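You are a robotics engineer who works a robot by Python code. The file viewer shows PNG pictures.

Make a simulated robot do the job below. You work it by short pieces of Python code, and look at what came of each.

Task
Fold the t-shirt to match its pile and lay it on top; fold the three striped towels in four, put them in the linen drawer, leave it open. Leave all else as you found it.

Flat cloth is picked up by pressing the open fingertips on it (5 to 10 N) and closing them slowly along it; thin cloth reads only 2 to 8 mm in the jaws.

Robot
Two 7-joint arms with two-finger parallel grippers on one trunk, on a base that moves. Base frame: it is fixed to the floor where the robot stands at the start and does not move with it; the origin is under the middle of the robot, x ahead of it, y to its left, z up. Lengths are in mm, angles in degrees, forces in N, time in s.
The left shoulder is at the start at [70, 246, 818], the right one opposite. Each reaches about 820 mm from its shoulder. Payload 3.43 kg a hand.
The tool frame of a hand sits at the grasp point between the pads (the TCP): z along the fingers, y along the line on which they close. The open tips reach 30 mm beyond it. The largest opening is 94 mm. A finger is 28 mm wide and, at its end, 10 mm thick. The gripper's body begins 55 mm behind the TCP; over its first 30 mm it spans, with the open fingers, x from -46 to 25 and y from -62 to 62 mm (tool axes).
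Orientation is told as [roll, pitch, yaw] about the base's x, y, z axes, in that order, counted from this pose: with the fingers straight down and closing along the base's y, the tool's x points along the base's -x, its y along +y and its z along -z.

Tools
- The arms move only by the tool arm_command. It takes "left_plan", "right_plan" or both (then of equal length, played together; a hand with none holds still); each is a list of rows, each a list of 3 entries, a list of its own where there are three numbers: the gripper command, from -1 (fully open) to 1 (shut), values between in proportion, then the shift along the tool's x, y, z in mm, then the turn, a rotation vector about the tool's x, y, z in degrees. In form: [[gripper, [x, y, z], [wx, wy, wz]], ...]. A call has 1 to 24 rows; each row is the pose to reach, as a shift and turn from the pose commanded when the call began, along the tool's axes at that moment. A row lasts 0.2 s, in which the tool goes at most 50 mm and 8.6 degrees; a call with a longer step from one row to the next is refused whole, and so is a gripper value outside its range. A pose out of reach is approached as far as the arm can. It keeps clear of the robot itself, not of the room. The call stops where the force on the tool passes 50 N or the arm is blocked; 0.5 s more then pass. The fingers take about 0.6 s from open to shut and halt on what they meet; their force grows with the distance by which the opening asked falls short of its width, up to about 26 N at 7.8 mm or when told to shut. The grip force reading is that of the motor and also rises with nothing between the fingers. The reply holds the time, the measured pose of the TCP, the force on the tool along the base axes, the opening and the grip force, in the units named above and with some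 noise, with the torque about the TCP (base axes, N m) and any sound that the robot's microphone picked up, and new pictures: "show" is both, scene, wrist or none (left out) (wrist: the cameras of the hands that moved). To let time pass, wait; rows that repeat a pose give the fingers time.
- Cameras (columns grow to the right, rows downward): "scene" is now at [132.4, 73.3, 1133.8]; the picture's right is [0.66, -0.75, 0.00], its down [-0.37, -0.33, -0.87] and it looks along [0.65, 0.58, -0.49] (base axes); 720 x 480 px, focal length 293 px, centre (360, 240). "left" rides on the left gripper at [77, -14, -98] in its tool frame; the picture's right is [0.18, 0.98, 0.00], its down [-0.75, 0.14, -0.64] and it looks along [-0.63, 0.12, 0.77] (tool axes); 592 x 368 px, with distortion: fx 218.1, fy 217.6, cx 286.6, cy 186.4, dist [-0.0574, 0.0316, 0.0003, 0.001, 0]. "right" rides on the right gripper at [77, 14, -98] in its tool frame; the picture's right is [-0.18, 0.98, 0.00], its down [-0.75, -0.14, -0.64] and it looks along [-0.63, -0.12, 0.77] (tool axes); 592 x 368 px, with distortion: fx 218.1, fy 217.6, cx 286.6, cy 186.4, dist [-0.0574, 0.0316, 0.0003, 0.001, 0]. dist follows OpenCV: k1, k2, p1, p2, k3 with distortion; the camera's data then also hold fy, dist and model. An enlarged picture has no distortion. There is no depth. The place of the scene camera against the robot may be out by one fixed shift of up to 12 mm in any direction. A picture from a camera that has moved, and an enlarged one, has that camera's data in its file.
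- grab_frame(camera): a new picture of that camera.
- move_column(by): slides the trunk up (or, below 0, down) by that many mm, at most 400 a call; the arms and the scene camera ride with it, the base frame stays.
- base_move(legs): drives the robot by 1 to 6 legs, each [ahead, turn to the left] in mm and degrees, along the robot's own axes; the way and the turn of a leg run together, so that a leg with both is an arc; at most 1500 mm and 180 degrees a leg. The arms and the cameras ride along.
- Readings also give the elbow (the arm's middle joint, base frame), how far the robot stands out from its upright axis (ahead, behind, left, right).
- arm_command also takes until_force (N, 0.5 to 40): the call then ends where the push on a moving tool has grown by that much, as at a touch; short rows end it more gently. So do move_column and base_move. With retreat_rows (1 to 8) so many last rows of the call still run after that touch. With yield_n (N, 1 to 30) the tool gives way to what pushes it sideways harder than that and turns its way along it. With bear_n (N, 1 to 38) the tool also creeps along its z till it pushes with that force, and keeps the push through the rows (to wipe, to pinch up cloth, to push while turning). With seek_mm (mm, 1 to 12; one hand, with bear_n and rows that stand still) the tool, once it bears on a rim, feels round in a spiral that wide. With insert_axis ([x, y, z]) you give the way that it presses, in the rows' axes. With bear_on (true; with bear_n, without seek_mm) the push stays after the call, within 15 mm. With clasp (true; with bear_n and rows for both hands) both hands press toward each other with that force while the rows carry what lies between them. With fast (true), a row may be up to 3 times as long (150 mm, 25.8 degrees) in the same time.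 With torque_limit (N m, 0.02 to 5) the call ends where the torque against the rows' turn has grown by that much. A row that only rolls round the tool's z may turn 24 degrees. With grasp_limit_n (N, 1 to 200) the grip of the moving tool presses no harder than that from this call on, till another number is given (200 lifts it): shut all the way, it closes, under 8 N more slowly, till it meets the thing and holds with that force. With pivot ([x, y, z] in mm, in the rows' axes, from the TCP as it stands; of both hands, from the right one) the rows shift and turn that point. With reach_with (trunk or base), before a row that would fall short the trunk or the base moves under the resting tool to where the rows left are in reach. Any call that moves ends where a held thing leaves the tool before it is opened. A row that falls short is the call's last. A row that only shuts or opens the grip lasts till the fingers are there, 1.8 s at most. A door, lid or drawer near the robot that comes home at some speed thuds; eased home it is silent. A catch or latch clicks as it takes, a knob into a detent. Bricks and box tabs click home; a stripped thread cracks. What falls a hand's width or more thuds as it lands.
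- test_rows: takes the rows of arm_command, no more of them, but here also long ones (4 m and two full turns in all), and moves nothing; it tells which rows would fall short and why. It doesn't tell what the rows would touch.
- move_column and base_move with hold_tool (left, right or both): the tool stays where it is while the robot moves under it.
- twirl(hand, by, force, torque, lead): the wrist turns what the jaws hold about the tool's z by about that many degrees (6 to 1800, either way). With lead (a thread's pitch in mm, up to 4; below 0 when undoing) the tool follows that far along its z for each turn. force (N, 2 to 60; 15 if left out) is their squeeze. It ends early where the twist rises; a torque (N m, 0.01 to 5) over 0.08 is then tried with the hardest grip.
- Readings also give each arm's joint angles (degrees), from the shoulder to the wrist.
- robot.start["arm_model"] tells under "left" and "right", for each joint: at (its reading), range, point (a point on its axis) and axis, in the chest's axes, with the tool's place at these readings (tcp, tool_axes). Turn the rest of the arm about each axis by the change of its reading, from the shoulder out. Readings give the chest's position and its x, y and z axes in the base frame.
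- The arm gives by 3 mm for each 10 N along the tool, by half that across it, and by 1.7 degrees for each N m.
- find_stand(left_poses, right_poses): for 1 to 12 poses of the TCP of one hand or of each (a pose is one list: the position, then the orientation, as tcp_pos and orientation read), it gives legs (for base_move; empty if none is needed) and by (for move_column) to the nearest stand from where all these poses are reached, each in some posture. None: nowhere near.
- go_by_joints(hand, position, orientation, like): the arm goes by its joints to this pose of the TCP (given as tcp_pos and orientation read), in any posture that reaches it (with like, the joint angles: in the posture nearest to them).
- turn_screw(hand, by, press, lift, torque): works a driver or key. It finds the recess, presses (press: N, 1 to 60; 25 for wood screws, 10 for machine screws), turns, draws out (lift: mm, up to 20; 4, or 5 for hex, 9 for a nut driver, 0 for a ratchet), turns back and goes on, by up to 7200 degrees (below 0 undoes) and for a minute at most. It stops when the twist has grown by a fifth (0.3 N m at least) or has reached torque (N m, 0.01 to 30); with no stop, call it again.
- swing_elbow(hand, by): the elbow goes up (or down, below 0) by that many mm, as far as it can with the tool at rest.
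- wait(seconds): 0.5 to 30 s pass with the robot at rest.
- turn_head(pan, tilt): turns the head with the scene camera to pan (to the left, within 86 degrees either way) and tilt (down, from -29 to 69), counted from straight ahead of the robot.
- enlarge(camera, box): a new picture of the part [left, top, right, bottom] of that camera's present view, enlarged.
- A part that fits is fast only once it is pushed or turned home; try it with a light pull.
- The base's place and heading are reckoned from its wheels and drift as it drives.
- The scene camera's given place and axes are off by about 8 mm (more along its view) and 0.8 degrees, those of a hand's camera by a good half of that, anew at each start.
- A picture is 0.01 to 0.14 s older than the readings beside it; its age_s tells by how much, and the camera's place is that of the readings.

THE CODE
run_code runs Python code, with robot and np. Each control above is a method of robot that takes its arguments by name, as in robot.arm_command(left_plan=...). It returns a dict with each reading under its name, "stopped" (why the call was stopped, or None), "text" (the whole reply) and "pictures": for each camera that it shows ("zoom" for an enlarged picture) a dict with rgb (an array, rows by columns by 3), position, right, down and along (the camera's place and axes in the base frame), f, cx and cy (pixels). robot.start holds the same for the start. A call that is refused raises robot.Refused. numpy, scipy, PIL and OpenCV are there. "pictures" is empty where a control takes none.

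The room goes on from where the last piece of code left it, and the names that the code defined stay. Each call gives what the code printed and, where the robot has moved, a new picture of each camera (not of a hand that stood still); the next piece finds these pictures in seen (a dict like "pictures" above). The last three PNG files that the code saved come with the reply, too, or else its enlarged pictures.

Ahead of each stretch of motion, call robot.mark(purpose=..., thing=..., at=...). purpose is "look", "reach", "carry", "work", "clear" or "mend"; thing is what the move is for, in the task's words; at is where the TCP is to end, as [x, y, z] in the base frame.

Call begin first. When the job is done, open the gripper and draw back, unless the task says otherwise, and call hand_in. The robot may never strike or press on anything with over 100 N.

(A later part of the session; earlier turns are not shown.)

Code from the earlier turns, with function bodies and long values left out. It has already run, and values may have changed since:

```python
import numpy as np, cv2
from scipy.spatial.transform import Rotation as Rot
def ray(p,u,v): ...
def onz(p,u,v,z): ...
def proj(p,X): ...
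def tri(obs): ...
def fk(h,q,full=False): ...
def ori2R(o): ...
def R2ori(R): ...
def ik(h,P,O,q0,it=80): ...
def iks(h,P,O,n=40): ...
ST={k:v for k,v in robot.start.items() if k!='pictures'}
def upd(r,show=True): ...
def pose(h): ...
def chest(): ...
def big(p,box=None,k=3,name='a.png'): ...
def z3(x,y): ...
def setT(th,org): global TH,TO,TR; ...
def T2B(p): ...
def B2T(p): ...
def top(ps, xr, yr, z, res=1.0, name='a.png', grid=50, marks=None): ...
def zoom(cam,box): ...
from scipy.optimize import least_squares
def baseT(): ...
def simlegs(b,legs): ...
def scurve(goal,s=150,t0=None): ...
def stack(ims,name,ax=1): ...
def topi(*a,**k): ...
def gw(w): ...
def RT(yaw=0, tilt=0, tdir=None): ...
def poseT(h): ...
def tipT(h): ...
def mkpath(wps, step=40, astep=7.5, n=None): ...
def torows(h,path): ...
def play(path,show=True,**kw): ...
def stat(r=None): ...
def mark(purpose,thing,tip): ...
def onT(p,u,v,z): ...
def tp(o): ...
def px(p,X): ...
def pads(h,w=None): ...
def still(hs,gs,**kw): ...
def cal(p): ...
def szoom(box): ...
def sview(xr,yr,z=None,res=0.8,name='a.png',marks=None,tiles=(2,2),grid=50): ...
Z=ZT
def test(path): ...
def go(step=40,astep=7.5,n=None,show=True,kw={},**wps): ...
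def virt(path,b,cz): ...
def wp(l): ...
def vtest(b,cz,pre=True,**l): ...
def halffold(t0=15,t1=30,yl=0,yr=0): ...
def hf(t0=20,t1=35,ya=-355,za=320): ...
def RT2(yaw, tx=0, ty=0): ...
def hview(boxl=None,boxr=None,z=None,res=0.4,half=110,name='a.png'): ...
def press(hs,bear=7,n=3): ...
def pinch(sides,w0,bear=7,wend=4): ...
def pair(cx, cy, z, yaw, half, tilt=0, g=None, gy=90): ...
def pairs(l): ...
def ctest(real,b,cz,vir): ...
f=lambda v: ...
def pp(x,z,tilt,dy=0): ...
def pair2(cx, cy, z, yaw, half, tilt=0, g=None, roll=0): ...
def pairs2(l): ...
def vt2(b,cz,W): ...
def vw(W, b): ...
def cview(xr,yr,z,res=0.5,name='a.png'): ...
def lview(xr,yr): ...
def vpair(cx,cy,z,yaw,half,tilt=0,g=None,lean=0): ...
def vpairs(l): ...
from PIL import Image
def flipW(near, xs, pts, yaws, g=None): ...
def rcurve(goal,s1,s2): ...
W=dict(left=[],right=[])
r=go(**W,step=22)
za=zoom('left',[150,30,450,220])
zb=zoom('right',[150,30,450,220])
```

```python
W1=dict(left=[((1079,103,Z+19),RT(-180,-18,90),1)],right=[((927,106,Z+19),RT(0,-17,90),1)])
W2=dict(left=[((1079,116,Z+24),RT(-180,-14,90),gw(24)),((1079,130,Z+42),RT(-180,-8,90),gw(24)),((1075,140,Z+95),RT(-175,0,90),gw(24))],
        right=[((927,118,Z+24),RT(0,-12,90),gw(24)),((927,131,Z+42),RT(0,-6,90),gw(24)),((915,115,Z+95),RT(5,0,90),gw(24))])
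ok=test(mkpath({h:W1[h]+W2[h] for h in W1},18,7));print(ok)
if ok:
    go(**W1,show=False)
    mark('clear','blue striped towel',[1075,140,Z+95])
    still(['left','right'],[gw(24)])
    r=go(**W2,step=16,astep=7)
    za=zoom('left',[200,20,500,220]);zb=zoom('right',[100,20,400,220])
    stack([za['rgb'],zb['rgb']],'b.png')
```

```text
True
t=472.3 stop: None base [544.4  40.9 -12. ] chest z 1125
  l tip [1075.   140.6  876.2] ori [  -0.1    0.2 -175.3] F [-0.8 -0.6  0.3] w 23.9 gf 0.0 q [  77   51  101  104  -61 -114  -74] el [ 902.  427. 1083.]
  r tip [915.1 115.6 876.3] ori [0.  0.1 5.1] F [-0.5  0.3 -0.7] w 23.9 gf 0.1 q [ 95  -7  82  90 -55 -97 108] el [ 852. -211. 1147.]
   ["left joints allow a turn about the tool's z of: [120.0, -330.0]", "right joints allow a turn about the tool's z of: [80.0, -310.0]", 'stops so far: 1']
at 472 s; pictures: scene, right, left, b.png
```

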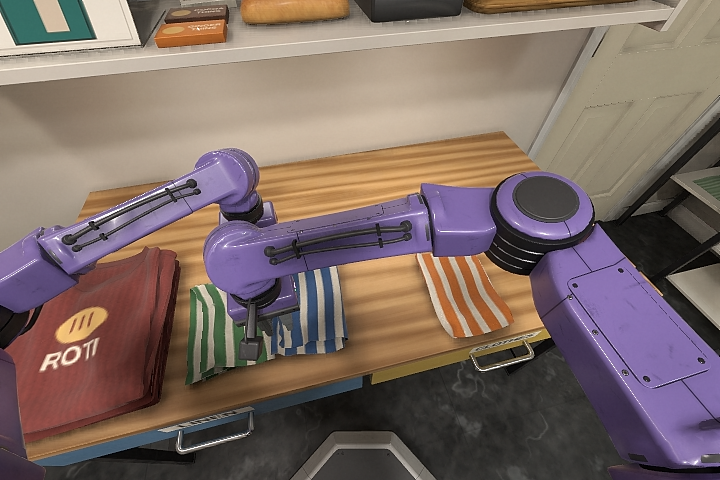

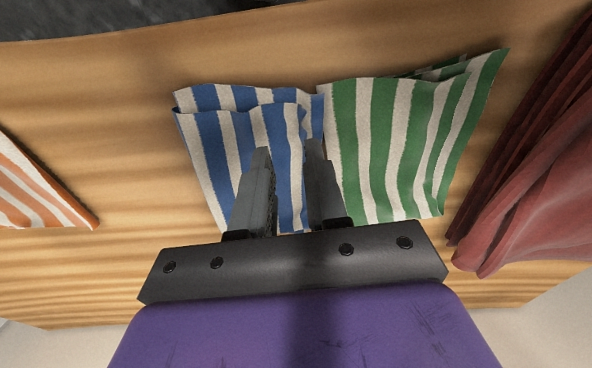

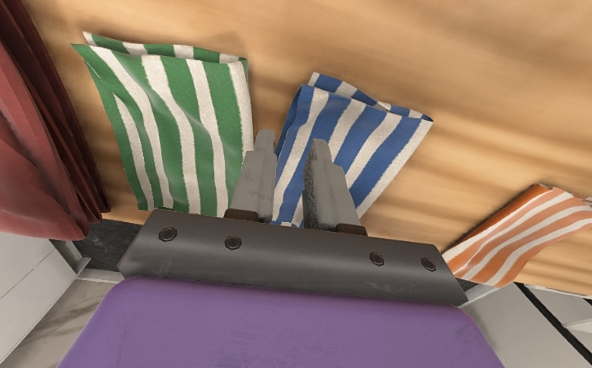

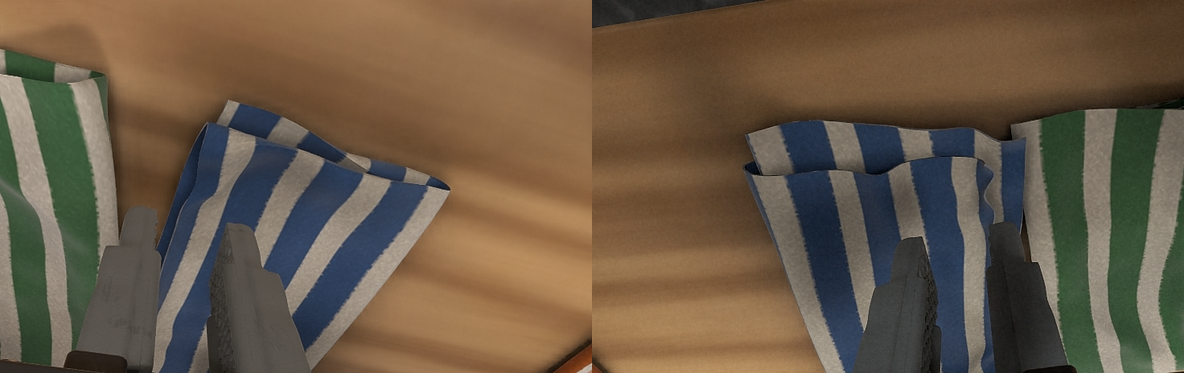

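```python
h1=szoom([160,385,280,465])
mark('reach','linen drawer: handle',[790,265,680])
r=upd(robot.base_move(legs=[[-125,12]]),False);stat(r)
r=go(right=[((800,60,Z+110),RT(50,0,0),gw(36)),((880,-180,Z+125),RT(88,0,0),gw(50))],step=40)
h2=szoom([195,315,315,395])
Image.fromarray(h1['rgb']).save('a.png');Image.fromarray(h2['rgb']).save('b.png')
```

```text
t=474.2 stop: None base [418.   50.8   0.3] chest z 1125
  l tip [917.8 260.1 876.4] ori [  -0.1    0.2 -163.4] F [-0.8 -0.6  0.5] w 23.9 gf 0.0 q [  77   51  101  104  -61 -114  -74] el [ 687.  506. 1084.]
  r tip [766.2 202.4 876.1] ori [ 0.   0.1 17.1] F [ 0.1  0.2 -0.1] w 23.9 gf 0.0 q [ 95  -7  81  90 -55 -97 108] el [ 772. -130. 1147.]
   ['stops so far: 1']
t=477.4 stop: None base [418.   50.8   0.3] chest z 1128
  l tip [917.  260.2 876.8] ori [  -0.1    0.3 -163.4] F [-0.6 -0.7 -0.2] w 23.9 gf 0.2 q [  76   51  101  104  -61 -113  -74] el [ 687.  505. 1085.]
  r tip [ 879.4 -180.3  906. ] ori [ 0.   0.1 88.3] F [0.2 0.1 0. ] w 50.8 gf 0.1 q [  82   60   98  114  -55 -114    3] el [ 658. -431. 1109.]
   ["right joints allow a turn about the tool's z of: [180.0, -200.0]", 'stops so far: 1']
at 477 s; pictures: scene, right, left, a.png, b.png
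```

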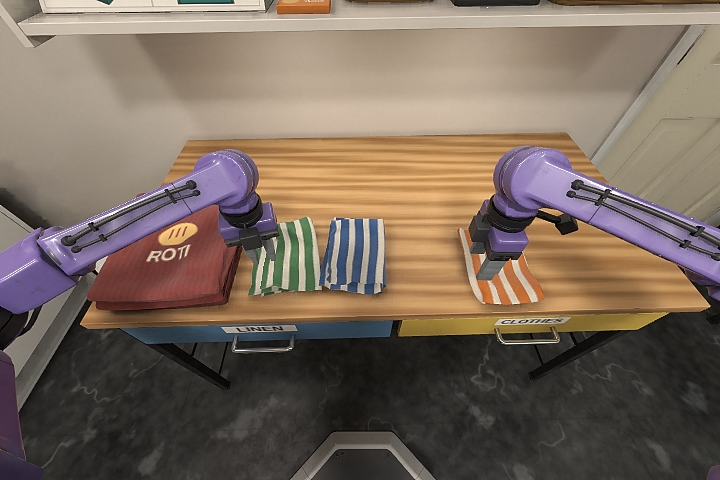

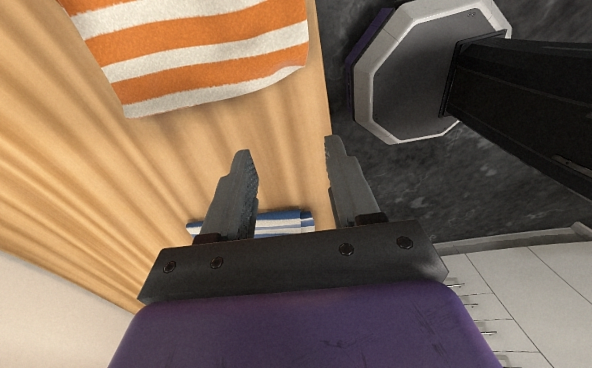

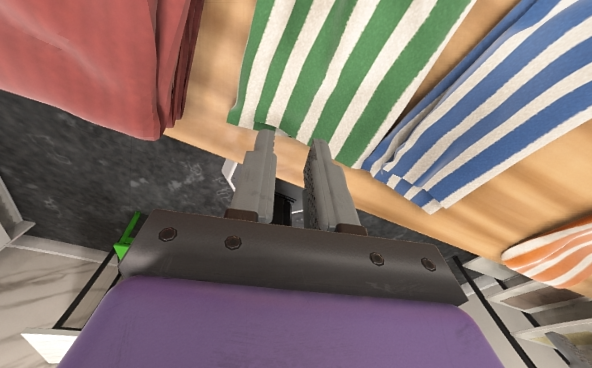

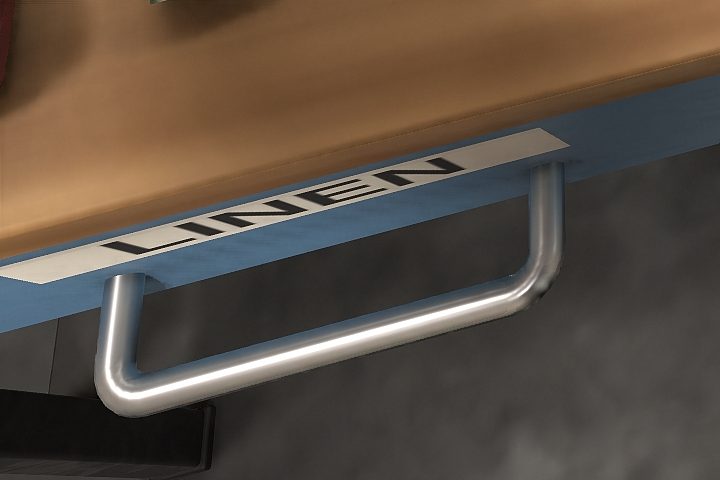

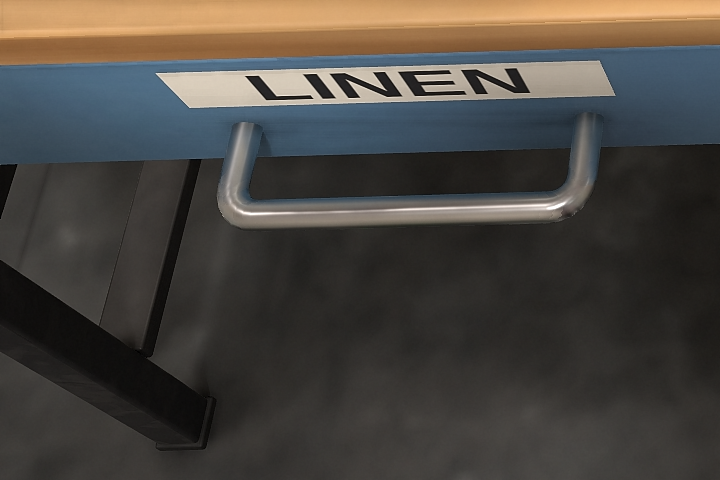

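```python
for a,b in[((124,278),(247,126)),((547,167),(590,116)),((543,127),(599,60)),((570,146),(617,96)),((330,345),(405,210))]:
    print(tp([(h1,)+a,(h2,)+b]))
for z in(670,690,710): print(z,onT(h2,405,210,z),onT(h2,247,126,z),onT(h2,590,116,z))
_=sview((780,1150),(-420,400),Z+3,0.7,'a.png',tiles=(1,3))
for tl in(45,55):
    Wl=[((780,270,850),RT(-130,20,0),gw(36)),((725,275,760),RT(-90,tl,0),gw(36)),((805,275,670),RT(-90,tl,0),gw(36)),((650,275,670),RT(-90,tl,0),1),((480,275,670),RT(-90,tl,0),1)]
    print(tl,test(mkpath(dict(left=Wl))))
```

```text
(array([823.8, 370.4, 669.7]), [0.3, 0.3])
(array([827.4, 227.8, 671.5]), [0.4, 0.4])
(array([828.7, 213.8, 727.5]), [1.0, 1.0])
(array([827.8, 213.4, 693.3]), [0.1, 0.1])
(array([788.4, 296.9, 674. ]), [0.3, 0.3])
670 [789.5 297.8 670. ] [823.8 370.6 670. ] [828.1 228.5 670. ]
690 [783.2 291.3 690. ] [816.5 362.1 690. ] [820.7 223.9 690. ]
710 [776.9 284.8 710. ] [809.3 353.5 710. ] [813.3 219.3 710. ]
25 rows: left hand would fall short: row 5, 6, 7, 8, 9, 10, 11, 12, 13, 14 (row 5: joint 4 at its end (1 is at the shoulder); short by 7.0 mm and 2.0 degrees; another posture of the arm reaches the last pose; with reach_with the robot looks for a place from which the rows are in reach)
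45 False
26 rows: left hand would fall short: row 5, 6, 7, 8, 9, 10, 11, 12, 13, 14, 15, 16, 17, 18, 19, 20, 21, 22, 23, 24 (row 5: joint 4 at its end (1 is at the shoulder); short by 7.0 mm and 2.0 degrees; another posture of the arm reaches the last pose; with reach_with the robot looks for a place from which the rows are in reach)
55 False
at 477 s; pictures: scene, a.png
```

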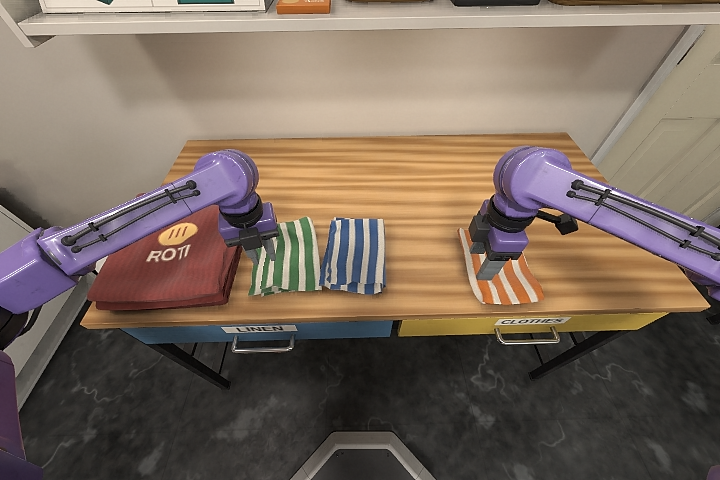

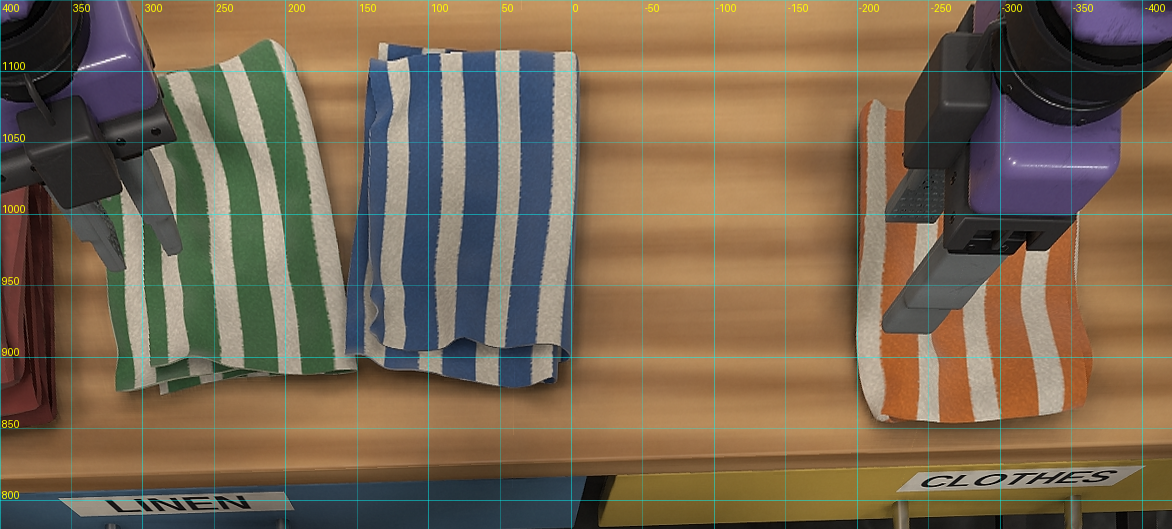

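```python
Wl=[((800,285,862),RT(-125,5,0),gw(34)),((765,295,790),RT(-97,14,0),gw(34)),((752,297,725),RT(-88.5,30,1.5),gw(34)),((760,297,694),RT(-88.5,48,1.5),gw(34))]
print(test(mkpath(dict(left=Wl+[((798,297,662),RT(-88.5,48,1.5),gw(34)),((640,293,662),RT(-88.5,48,1.5),1),((450,288,662),RT(-88.5,48,1.5),1)]))))
mark('reach','linen drawer: handle',[798,297,662])
r=go(left=Wl,step=35)
pl=robot.grab_frame(camera='left')['pictures']['left']
za=zoom('left',[220,0,520,220]);Image.fromarray(za['rgb']).save('a.png')
```

```text
26 rows: left hand would fall short: row 10, 11 (row 10: joint 4 at its end (1 is at the shoulder); short by 25.0 mm and 6.0 degrees; another posture of the arm reaches the last pose; with reach_with the robot looks for a place from which the rows are in reach)
False
14 rows: left hand would fall short: row 10, 11 (row 10: joint 4 at its end (1 is at the shoulder); short by 19.0 mm and 5.0 degrees; another posture of the arm reaches the last pose; with reach_with the robot looks for a place from which the rows are in reach)
Traceback (most recent call last):
  File "code167", line 5, in <module>
    r=go(left=Wl,step=35)
  File "code30", line 8, in go
    assert test(pa),'not in reach'
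           ~~~~^^^^
AssertionError: not in reach
at 477 s; pictures: scene
```

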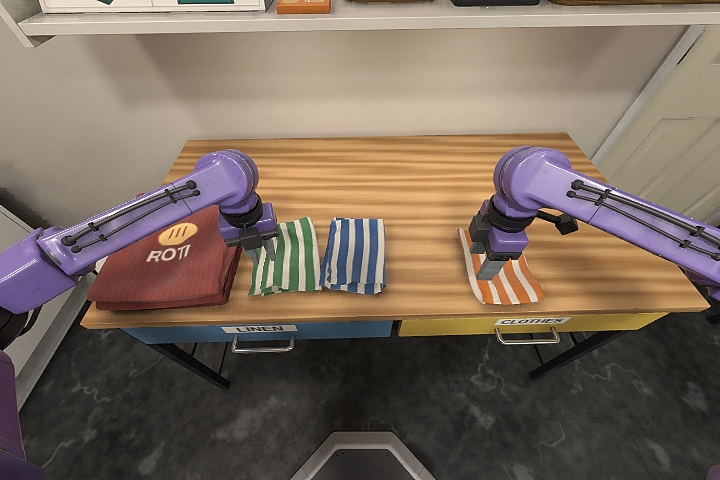

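```python
end=[((798,297,662),RT(-88.5,48,1.5),gw(34)),((640,293,662),RT(-88.5,48,1.5),1),((450,288,662),RT(-88.5,48,1.5),1)]
for nm,Wl in dict(a=[((805,285,862),RT(-125,2,0),gw(34)),((772,295,790),RT(-97,6,0),gw(34)),((765,297,712),RT(-88.5,18,1.5),gw(34)),((762,297,692),RT(-88.5,48,1.5),gw(34))],
   b=[((805,285,862),RT(-125,2,0),gw(34)),((765,295,790),RT(-97,4,0),gw(34)),((750,297,700),RT(-88.5,14,1.5),gw(34)),((752,297,682),RT(-88.5,32,1.5),gw(34)),((765,297,686),RT(-88.5,52,1.5),gw(34))]).items():
    print(nm,test(mkpath(dict(left=Wl+end))))
```

```text
27 rows: left hand would fall short: row 21, 22, 23, 24 (row 21: the arm would meet the robot's body; short by 12.0 mm and 0.0 degrees; another posture of the arm reaches the last pose; with reach_with the robot looks for a place from which the rows are in reach)
a False
29 rows: left hand would fall short: row 22, 23, 24 (row 22: the arm would meet the robot's body; short by 48.0 mm and 0.0 degrees; another posture of the arm reaches the last pose; with reach_with the robot looks for a place from which the rows are in reach)
b False
at 477 s; pictures: scene
```

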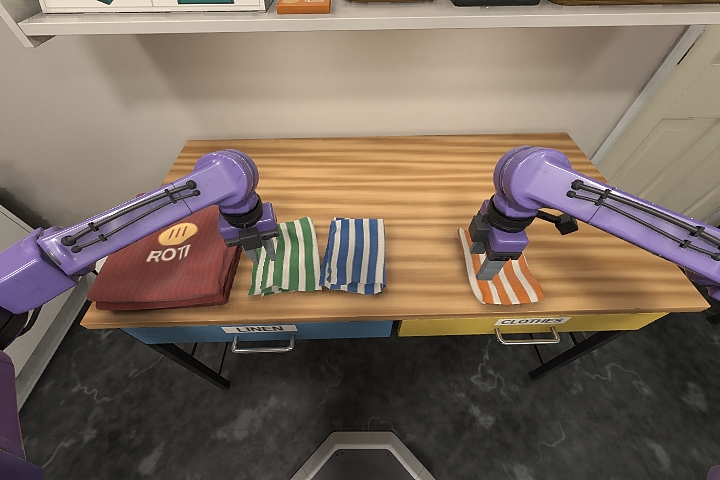

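```python
mark('reach','linen drawer: handle',[798,297,662])
r=upd(robot.base_move(legs=[[-140,1]]),False);stat(r)
Wl=[((755,285,800),RT(-120,15,0),gw(34)),((745,295,735),RT(-92,36,1.5),gw(34)),((760,297,696),RT(-88.5,48,1.5),gw(34))]
print(test(mkpath(dict(left=Wl+end))))
r=go(left=Wl,step=35)
pl=robot.grab_frame(camera='left')['pictures']['left']
za=zoom('left',[220,0,520,220]);Image.fromarray(za['rgb']).save('a.png')
```

```text
t=479.1 stop: None base [280.7  53.2   1.1] chest z 1128
  l tip [771.1 267.6 877.6] ori [  -0.1    0.3 -162.4] F [-0.7 -0.2  0.2] w 23.9 gf 0.1 q [  76   51  101  104  -61 -113  -74] el [ 538.  509. 1085.]
  r tip [ 740.7 -173.1  906.8] ori [-0.1  0.1 89.2] F [-0.2  0.3 -0.1] w 50.8 gf 0.0 q [  82   60   98  114  -55 -114    3] el [ 524. -429. 1109.]
   ['stops so far: 1']
True
t=484.4 stop: None base [280.7  53.2   1.1] chest z 1128
  l tip [760.6 297.2 695.1] ori [ 48.   -0.2 -88.8] F [ 0.8 -2.6 -0.6] w 32.9 gf 0.0 q [ 102   24   14  116 -163  -69   83] el [ 609.  413. 1156.]
  r tip [ 741.5 -172.7  906.4] ori [-0.1  0.2 89.2] F [-0.4  0.7 -0.3] w 50.8 gf 0.0 q [  83   60   98  114  -55 -114    3] el [ 524. -429. 1110.]
   ["left joints allow a turn about the tool's z of: [100.0, -100.0]", 'stops so far: 1']
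at 484 s; pictures: scene, right, left, a.png
```

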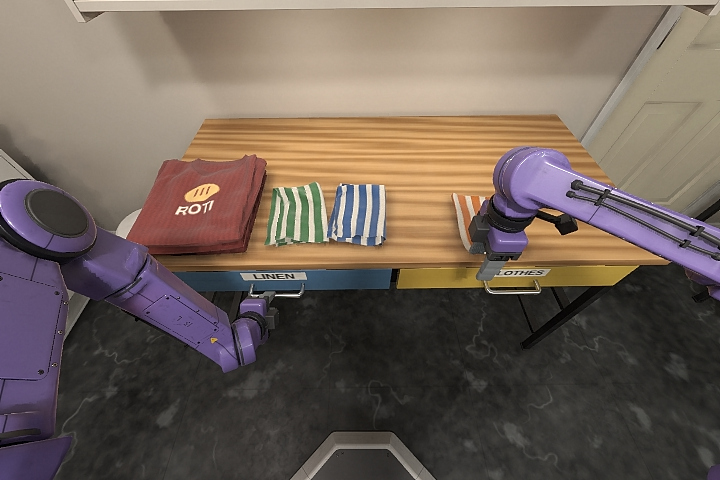

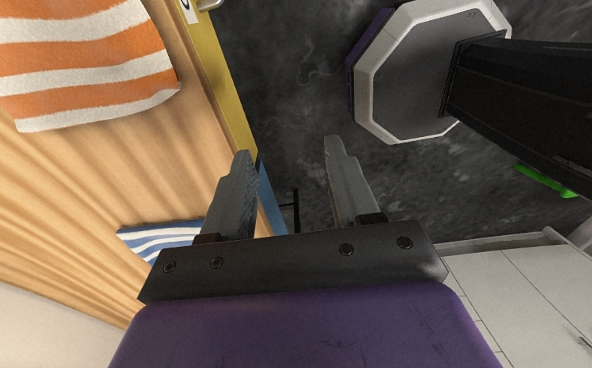

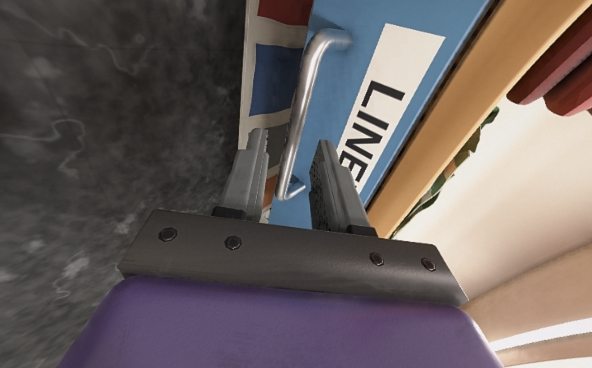

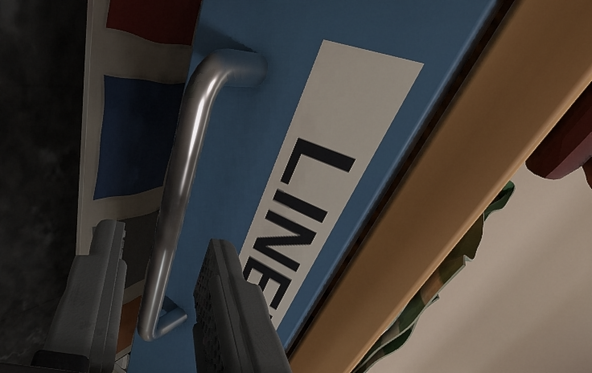

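```python
h3=szoom([230,262,320,322]);Image.fromarray(h3['rgb']).save('b.png')
print(tp([(h2,247,126),(za,258,66)]),tp([(h2,590,116),(za,178,318)]),tp([(h2,157,73),(za,424,64)]),tp([(h2,190,108),(za,323,40)]))
for y in(360,330,297,260,235):
    print(y,proj(za,[T2B([788,y,672])]),proj(h3,[T2B([788,y,672])]))
```

```text
(array([820.6, 367.4, 679.9]), [1.0, 1.0]) (array([824.4, 226.1, 678.6]), [0.6, 0.6]) (array([819.1, 380.7, 739.4]), [0.1, 0.1]) (array([818.7, 380.8, 703.9]), [0.0, 0.0])
360 [[191.3  78.2]] [[187.6 268.2]]
330 [[173.3 159.1]] [[275.4 269.6]]
297 [[157.9 228.3]] [[372.1 271.1]]
260 [[144.3 289.1]] [[480.5 272.8]]
235 [[136.8 322.8]] [[553.9 274. ]]
at 484 s; pictures: b.png
```

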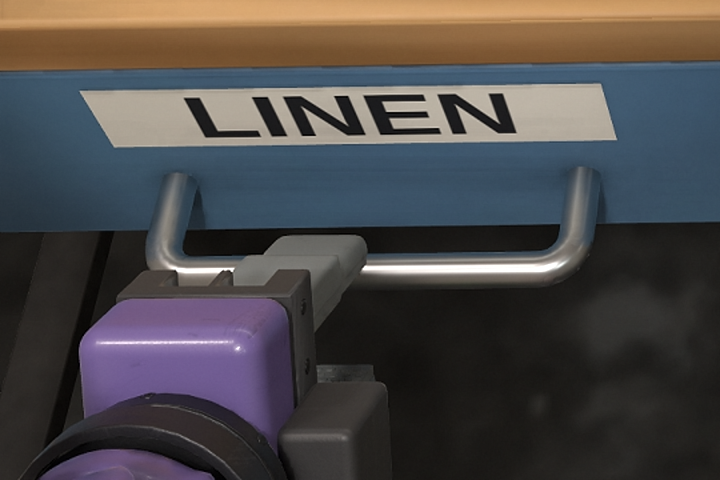

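```python
Rh=RT(-88.5,48,1.5)
r=go(left=[((796,297,668),Rh,gw(33))],step=18,show=False)
r=still(['left'],[1]);stat(r)
mark('work','linen drawer: pull it open',[596,292,668])
t=tipT('left')
r=go(left=[(t+[-12,-0.3,0],Rh,1),(t+[-200,-5.2,0],Rh,1)],step=16,kw=dict(yield_n=8))
```

```text
t=486.0 stop: None base [280.7  53.2   1.1] chest z 1128
  l tip [796.7 296.9 668.5] ori [ 48.1   0.  -88.1] F [ 1.6 -2.   1.1] w 11.8 gf 26.0 q [  97   21   16  105 -163  -63   82] el [ 616.  397. 1134.]
  r tip [ 741.6 -173.2  906.1] ori [-0.   0.1 89.2] F [-0.5  0.  -0.4] w 50.8 gf 0.0 q [  83   60   98  114  -55 -114    3] el [ 524. -429. 1110.]
   ["left joints allow a turn about the tool's z of: [300.0, -100.0]", 'stops so far: 1']
t=489.1 stop: None base [280.7  53.2   1.1] chest z 1128
  l tip [599.8 290.8 668.9] ori [ 48.4  -0.3 -88.3] F [ 7.4 -5.6 -0.5] w 11.8 gf 25.7 q [  82   33   16  129 -164 -103   92] el [ 580.  454. 1067.]
  r tip [ 742.2 -173.5  905.8] ori [-0.   0.1 89.2] F [-0.3  0.  -0.1] w 50.8 gf 0.0 q [  83   60   98  114  -55 -114    3] el [ 524. -429. 1111.]
   ["left joints allow a turn about the tool's z of: [310.0, -80.0]", 'stops so far: 1']
at 489 s; pictures: scene, left
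```

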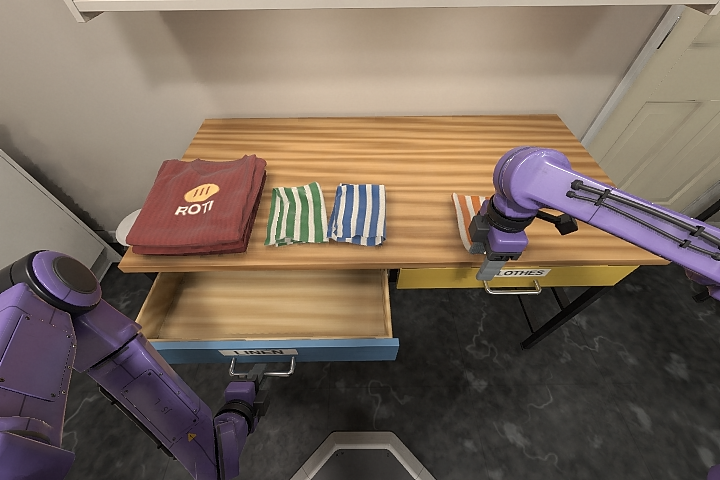

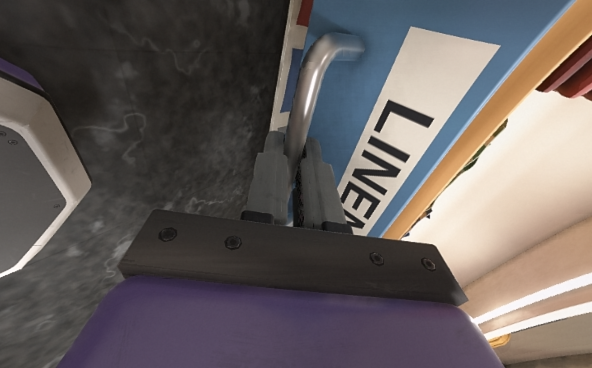

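```python
t=tipT('left');Rn=poseT('left')[1]
mark('work','linen drawer: pull it open',[494,285,668])
r=go(left=[(t+[-106,-6,0],Rn,1)],step=14,kw=dict(until_force=14))
zs=szoom([90,250,430,440]);Image.fromarray(zs['rgb']).save('a.png')
```

```text
t=493.9 stop: None base [280.7  53.2   1.1] chest z 1127
  l tip [493.3 287.6 668.9] ori [ 48.3  -0.2 -88.2] F [ 7.8  0.3 -1.8] w 11.8 gf 25.5 q [  68   23   11  132 -148 -135  117] el [578. 412. 999.]
  r tip [ 742.3 -172.9  905.9] ori [-0.   0.1 89.2] F [-0.6  0.1 -0.1] w 50.8 gf 0.0 q [  83   60   98  114  -55 -114    3] el [ 524. -429. 1110.]
   ["left joints allow a turn about the tool's z of: [130.0, -70.0]", 'stops so far: 1']
at 494 s; pictures: scene, left, a.png
```

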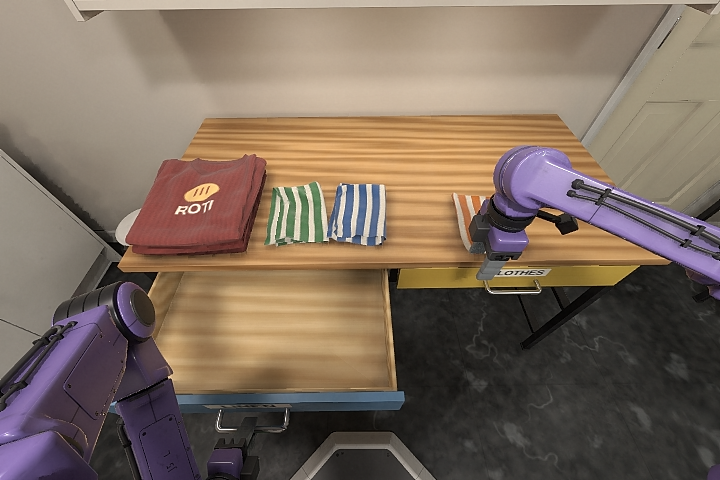

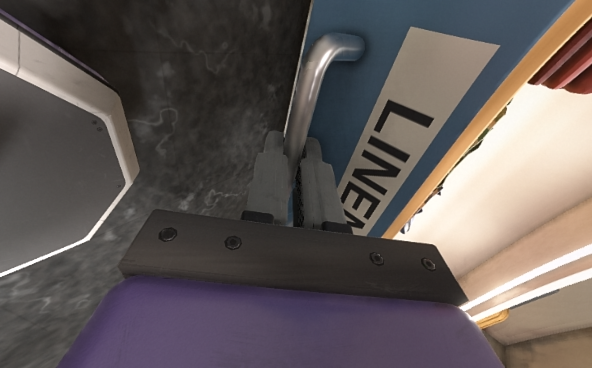

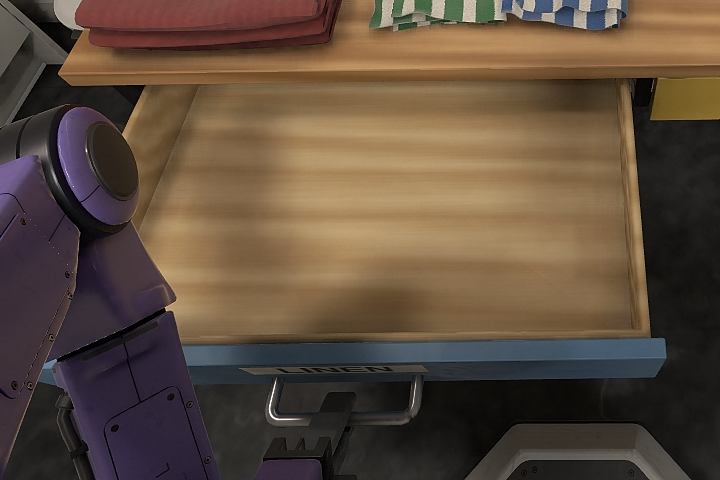

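```python
d1=zs
zl=szoom([140,262,210,340]);zr=szoom([360,262,420,420])
Image.fromarray(zl['rgb']).save('a.png');Image.fromarray(zr['rgb']).save('b.png')
for z in(640,650,660,720,730,740,750):
    print(z,'Lbot',onT(d1,197,87,z)[:2],onT(d1,141,230,z)[:2],'Ltop',onT(d1,150,87,z)[:2],'Rtop',onT(d1,618,82,z)[:2],onT(d1,637,328,z)[:2],'front top R',onT(d1,664,339,z)[:2],onT(d1,666,358,z)[:2])
Wl=[((466,287,694),RT(-88.5,50,1.5),gw(34)),((470,300,775),RT(-88.5,68,1.5),gw(40)),((640,320,805),RT(-88.5,68,1.5),gw(50)),((770,310,850),RT(-90,48,0),gw(50)),((850,280,900),RT(-90,20,0),gw(50))]
print(test(mkpath(dict(left=Wl))))
```

```text
640 Lbot [875.7 601.3] [673.2 590.6] Ltop [874.5 667.8] Rtop [894.2   5.4] [574.7  -6.3] front top R [564.2 -35.4] [545.7 -36.2]
650 Lbot [869.6 594.2] [669.8 583.6] Ltop [868.5 659.8] Rtop [887.9   6.2] [572.6  -5.4] front top R [562.3 -34.1] [544.  -34.8]
660 Lbot [863.6 587. ] [666.5 576.6] Ltop [862.5 651.7] Rtop [881.6   7. ] [570.6  -4.5] front top R [560.4 -32.8] [542.4 -33.5]
720 Lbot [827.3 544.2] [646.4 534.6] Ltop [826.3 603.6] Rtop [843.9  11.6] [558.3   1.1] front top R [548.9 -24.9] [532.4 -25.6]
730 Lbot [821.3 537. ] [643.  527.6] Ltop [820.3 595.6] Rtop [837.6  12.4] [556.3   2. ] front top R [547.  -23.6] [530.8 -24.2]
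740 Lbot [815.3 529.9] [639.6 520.6] Ltop [814.3 587.5] Rtop [831.3  13.2] [554.3   2.9] front top R [545.1 -22.3] [529.1 -22.9]
750 Lbot [809.2 522.8] [636.3 513.6] Ltop [808.2 579.5] Rtop [825.   13.9] [552.2   3.9] front top R [543.2 -20.9] [527.4 -21.6]
16 rows: left hand would fall short: row 4, 7, 8, 9, 10, 11, 12, 13, 14, 15, 16 (row 4: joint 5, 6 at its end (1 is at the shoulder); short by 12.0 mm and 3.0 degrees; another posture of the arm reaches the last pose; with reach_with the robot looks for a place from which the rows are in reach)
False
at 494 s; pictures: scene, a.png, b.png
```

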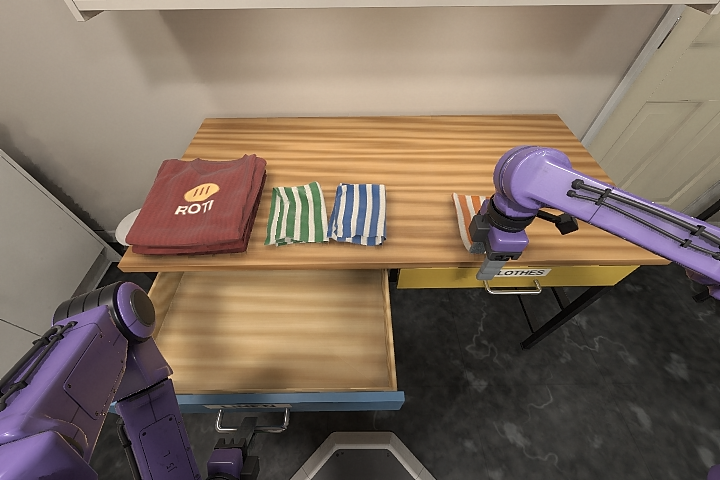

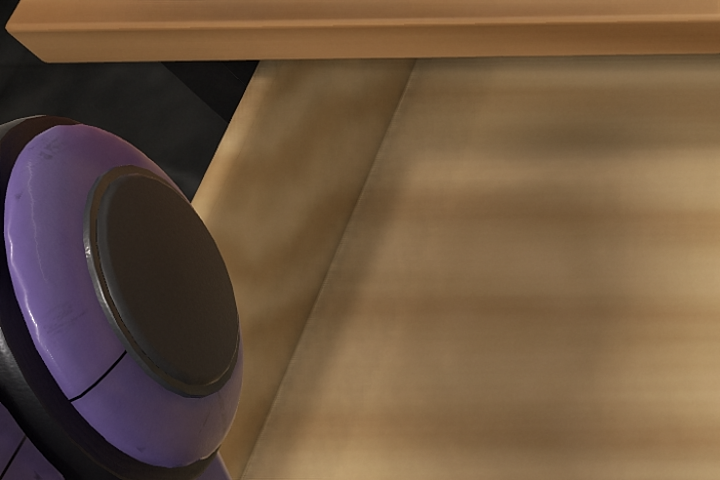

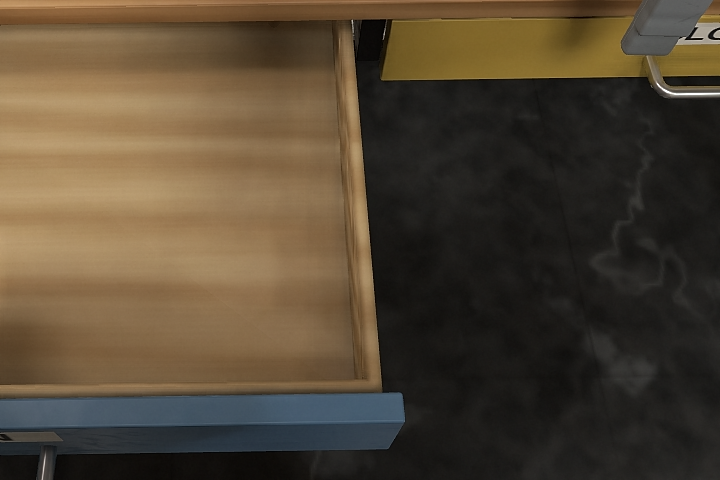

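```python
real=dict(left=[((467,287,693),RT(-88.5,48,1.5),gw(34))])
cz=ST['chest position'][2]+95
vir=dict(left=[((520,295,795),RT(-88.5,48,1.5)),((600,300,805),RT(-88.5,48,1.5)),((680,300,820),RT(-88.5,46,1.5)),((740,300,850),RT(-90,36,0)),((780,300,890),RT(-90,20,0)),((830,310,910),RT(-85,4,0))])
print(ctest(real,baseT(),cz,vir)[:500])
```

```text
every row is in reach
at 494 s; pictures: scene
```

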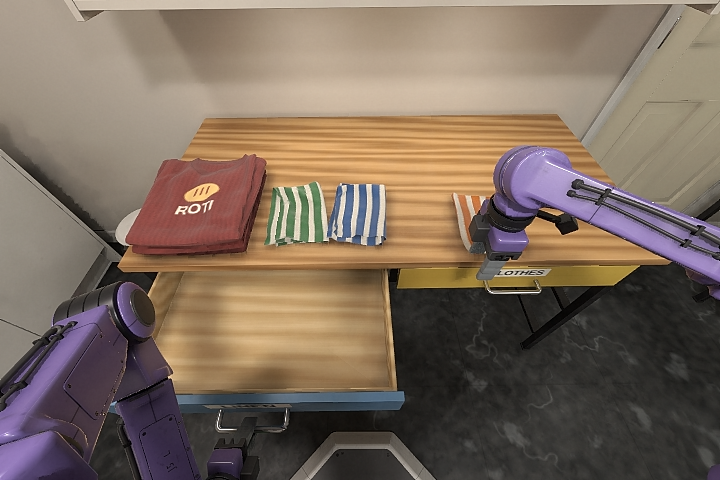

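```python
mark('clear','linen drawer: handle',[467,287,790])
still(['left'],[gw(34)])
r=go(**real,step=20,show=False)
r=upd(robot.move_column(by=95),False);stat(r)
mark('reach','green striped towel: folded end',[1090,255,Z+35])
r=go(left=[w+(gw(50),) for w in vir['left'][1:]],step=38)
```

```text
t=497.8 stop: None base [280.7  53.2   1.1] chest z 1221
  l tip [464.5 285.9 788.4] ori [ 47.7   0.4 -88.8] F [ 0.7 -2.7 -0.5] w 33.8 gf 0.1 q [  65   29   11  137 -147 -144  117] el [ 560.  435. 1085.]
  r tip [ 741.9 -173.4 1000.8] ori [-0.   0.1 89.2] F [-0.1  0.4 -0.4] w 50.8 gf 0.1 q [  83   60   98  114  -55 -114    3] el [ 524. -429. 1205.]
   ['stops so far: 1']
t=500.8 stop: None base [280.7  53.2   1.1] chest z 1222
  l tip [830.3 308.7 910.4] ori [  3.9  -0.3 -85.5] F [-0.2 -0.   0.3] w 49.9 gf 0.0 q [ 126  -14  -13   91 -159   43   60] el [ 588.  237. 1367.]
  r tip [ 741.6 -173.2 1001.2] ori [-0.   0.1 89.2] F [-0.5  0.   0.1] w 50.8 gf 0.1 q [  83   60   98  114  -55 -114    3] el [ 524. -429. 1206.]
   ["left joints allow a turn about the tool's z of: [230.0, -30.0]", 'stops so far: 1']
at 501 s; pictures: scene, right, left
```

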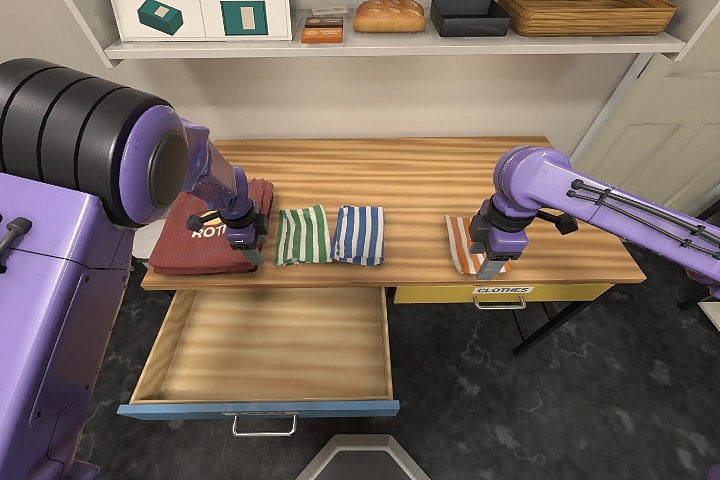

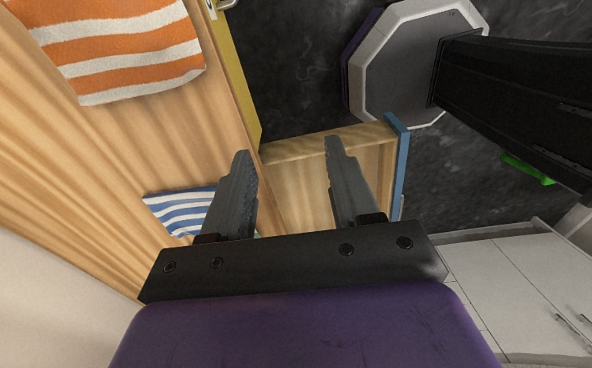

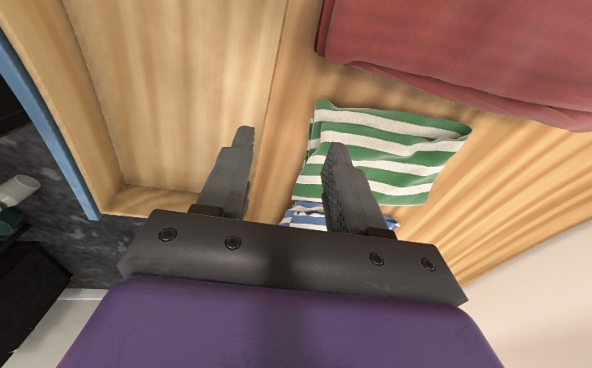

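```python
pl=seen['left']
za=zoom('left',[60,150,220,240]);Image.fromarray(za['rgb']).save('a.png')
for z in(640,650,660,670,742): print(z,onT(pl,125,185,z),onT(pl,60,10,z),onT(pl,105,213,z))
legs=[[200,-12]];bA=simlegs(baseT(),legs);print(bA)
def laypath(y,x0,yaw,zf=657):
    return [((x0+5,y,zf+225),RT(yaw,0,0)),((x0,y,zf+175),RT(yaw,3,0)),((x0-100,y,zf+100),RT(yaw,8,0)),((598,y,zf+22),RT(yaw,12,0)),((580,y,zf+45),RT(yaw,6,0)),((590,y,zf+150),RT(yaw,0,0))]
vir=dict(left=[((1090,255,Z+35),RT(-90,3,180)),((1090,255,Z+2),RT(-90,3,180)),((1000,255,Z+170),RT(-90,0,0)),((790,300,Z+215),RT(-90,0,0)),((780,480,Z+150),RT(-90,0,0))]+laypath(480,780,-90))
print(vtest(bA,1222,pre=False,**vir)[:600])
```

```text
640 [549.9 -13.1 640. ] [534.5 301.  640. ] [ 482.8 -123.8  640. ]
650 [556.3  -3.1 650. ] [541.2 303.2 650. ] [ 490.8 -111.   650. ]
660 [562.6   7.  660. ] [548.  305.3 660. ] [498.9 -98.1 660. ]
670 [569.   17.1 670. ] [554.7 307.4 670. ] [506.9 -85.2 670. ]
742 [614.7  89.5 742. ] [603.2 322.7 742. ] [564.8   7.3 742. ]
[479.6  36.2 -10.9]
left hand would fall short: row 4, 5 (row 4: joint 4 at its end (1 is at the shoulder); short by 56.0 mm and 0.0 degrees; another posture of the arm reaches the last pose; with reach_with the robot looks for a place from which the rows are in reach)
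at 501 s; pictures: scene, a.png
```

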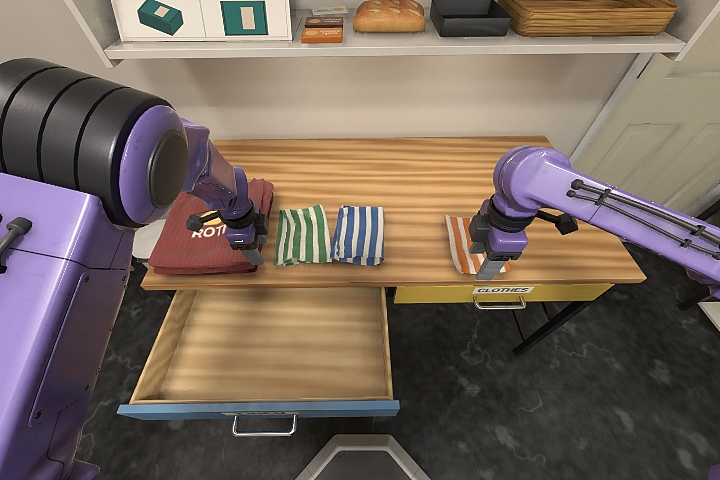

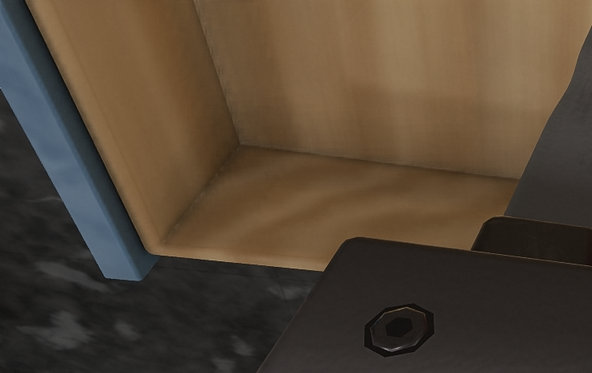

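```python
ZF=659
def laypath(y,x0,yaw,xe):
    return [((x0+5,y,ZF+250),RT(yaw,0,0)),((x0,y,ZF+180),RT(yaw,3,0)),((x0-100,y,ZF+100),RT(yaw,8,0)),((xe,y,ZF+22),RT(yaw,12,0)),((xe-18,y,ZF+45),RT(yaw,6,0)),((xe,y,ZF+150),RT(yaw,0,0))]
VA=dict(left=[((1093,70,Z+60),RT(-90,3,180)),((1093,70,Z+2),RT(-90,3,180)),((1060,70,Z+100),RT(-90,0,0)),((990,80,Z+190),RT(-90,0,0)),((960,100,Z+245),RT(-90,0,0))],
        right=[((875,-283,Z+60),RT(90,3,0)),((875,-283,Z+2),RT(90,3,0)),((890,-283,Z+100),RT(90,0,0)),((915,-250,Z+190),RT(90,0,0)),((940,-200,Z+245),RT(90,0,0))])
bB=simlegs(bA,[[-190,13]]);print(bB)
VB=dict(left=laypath(295,785,-88,606),right=laypath(105,790,92,616))
pa={h:virt({h:wp(VA[h])},bA,1222)[h]+virt({h:wp(VB[h])},bB,1222)[h] for h in VA}
print(robot.test_rows(**{h+'_plan':torows(h,pa[h]) for h in pa})['text'][:900])
```

```text
[290.5  50.7   2.1]
left hand would fall short: row 3, 4, 5, 6 (row 3: the arm would meet the robot's body; short by 43.0 mm and 1.0 degrees; another posture of the arm reaches the last pose; with reach_with the robot looks for a place from which the rows are in reach)
at 501 s; pictures: scene
```

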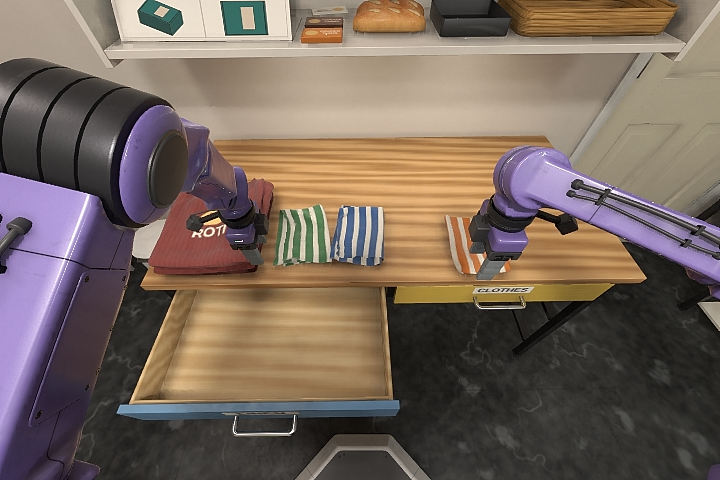

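```python
AM=robot.start['arm_model']
def fk(h,q):
    m=AM[h];R=np.eye(3);t=np.zeros(3);pts=[]
    for i in range(7):
        p=np.array(m['point'][i]);a=np.array(m['axis'][i]);pts.append(R@p+t)
        Ri=Rot.from_rotvec(np.radians(q[i]-m['at'][i])*a/np.linalg.norm(a)).as_matrix()
        t=t+R@(p-Ri@p);R=R@Ri
    c,C=chest();f=lambda p:B2T(c+C@p)
    M=TR.T@C@R@np.array(m['tool_axes']).T
    return f(R@np.array(m['tcp'])+t),M,[f(p) for p in pts]
q0=np.array(ST['left_joint angles']);p,M,_=fk('left',q0);print(p,poseT('left')[0],(M-poseT('left')[1]).round(2))
Wt=vw(dict(left=[((1060,90,Z+150),RT(-90,0,0))]),bA)['left'][0];print(Wt[0])
def ik(h,tip,R,like,w=0.02):
    def f(q):
        p,M,_=fk(h,q);return np.r_[p+30*M[:,2]-tip,3*np.degrees(Rot.from_matrix(M@R.T).as_rotvec()),w*(q-like)]
    return least_squares(f,like).x
for like in([80,10,95,70,-70,-110,0],[100,0,60,80,-70,-90,0],[110,0,40,80,-100,-50,0]):
    q1=ik('left',Wt[0],Wt[1],np.array(like,float));print(q1.round())
    for s in np.linspace(0,1,7):
        p,M,pts=fk('left',q0+(q1-q0)*s);print('   ',(p+30*M[:,2]).round(),M[:,2].round(2),pts[3].round())
```

```text
[828.4 308.9 940.5] [828.3 308.7 940.3] [[ 0. -0.  0.]
 [ 0. -0. -0.]
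 [-0.  0.  0.]]
[837.2 226.6 931. ]
[  77.   36.   97.   84.  -67. -107.    2.]
    [830. 309. 911.] [ 0.1 -0.  -1. ] [ 588.  238. 1367.]
    [849. 187. 846.] [ 0.2 -0.2 -0.9] [ 611.  270. 1332.]
    [866. 105. 836.] [ 0.4 -0.3 -0.8] [ 624.  304. 1295.]
    [879.  81. 851.] [ 0.5 -0.2 -0.8] [ 629.  338. 1258.]
    [877. 103. 871.] [ 0.4 -0.1 -0.9] [ 623.  374. 1224.]
    [861. 154. 897.] [ 0.2 -0.  -1. ] [ 609.  411. 1193.]
    [837. 227. 931.] [-0.  0. -1.] [ 586.  448. 1168.]
[100.  33.  65.  84. -55. -84.  -7.]
    [830. 309. 911.] [ 0.1 -0.  -1. ] [ 588.  238. 1367.]
    [872. 230. 877.] [ 0.3 -0.2 -0.9] [ 603.  270. 1350.]
    [906. 186. 874.] [ 0.5 -0.2 -0.8] [ 613.  303. 1331.]
    [922. 179. 880.] [ 0.6 -0.1 -0.8] [ 617.  337. 1311.]
    [911. 193. 887.] [ 0.5  0.  -0.9] [ 616.  370. 1291.]
    [879. 211. 901.] [ 0.3  0.1 -1. ] [ 609.  404. 1271.]
    [837. 227. 931.] [ 0.  0. -1.] [ 596.  437. 1254.]
[109.  28.  51.  84. -47. -75. -13.]
    [830. 309. 911.] [ 0.1 -0.  -1. ] [ 588.  238. 1367.]
    [880. 244. 891.] [ 0.3 -0.2 -0.9] [ 599.  267. 1356.]
    [919. 213. 894.] [ 0.5 -0.2 -0.8] [ 607.  297. 1344.]
    [936. 214. 900.] [ 0.6 -0.1 -0.8] [ 611.  327. 1331.]
    [923. 226. 902.] [ 0.5  0.1 -0.9] [ 611.  357. 1318.]
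    [886. 232. 907.] [ 0.3  0.1 -1. ] [ 607.  387. 1305.]
    [837. 227. 931.] [ 0.  0. -1.] [ 599.  417. 1291.]
at 501 s; pictures: none, as the robot has not moved
```

```python
q1=ik('left',Wt[0],Wt[1],np.array([90,33,80,84,-60,-95,-3.]));print(q1.round())
print(min((lambda p,M,_:(p+30*M[:,2])[2])(*fk('left',q0+(q1-q0)*s)) for s in np.linspace(0,1,21)))
mark('reach','blue striped towel: folded end',[1093,70,Z+35])
pB=T2B(Wt[0]-30*Wt[1][:,2]);oB=R2ori(TR@Wt[1]);print(pB,oB)
r=upd(robot.go_by_joints(hand='left',position=[float(x) for x in pB],orientation=[float(x) for x in oB],like=[float(x) for x in q1]),False);stat(r)
pa={h:virt({h:wp(VA[h])},bA,1222)[h]+virt({h:wp(VB[h])},bB,1222)[h] for h in VA}
print(robot.test_rows(**{h+'_plan':torows(h,pa[h]) for h in pa})['text'][:900])
```

```text
[ 90.  36.  79.  84. -61. -95.  -2.]
854.6980784637963
[684.9 532.1 961. ] [  0.    0.  -55.3]
t=504.1 stop: None base [280.7  53.2   1.1] chest z 1222
  l tip [837.8 226.3 931.1] ori [  0.2   0.1 -77.9] F [-0.1 -0.7 -0.2] w 49.9 gf 0.1 q [ 94  35  73  84 -59 -90  -4] el [ 594.  444. 1231.]
  r tip [ 741.8 -173.3 1001.1] ori [-0.   0.1 89.2] F [-0.4  0.4  0. ] w 50.8 gf 0.1 q [  83   60   98  114  -55 -114    3] el [ 524. -429. 1206.]
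   ['stops so far: 1']
every row is in reach
at 504 s; pictures: scene, left
```

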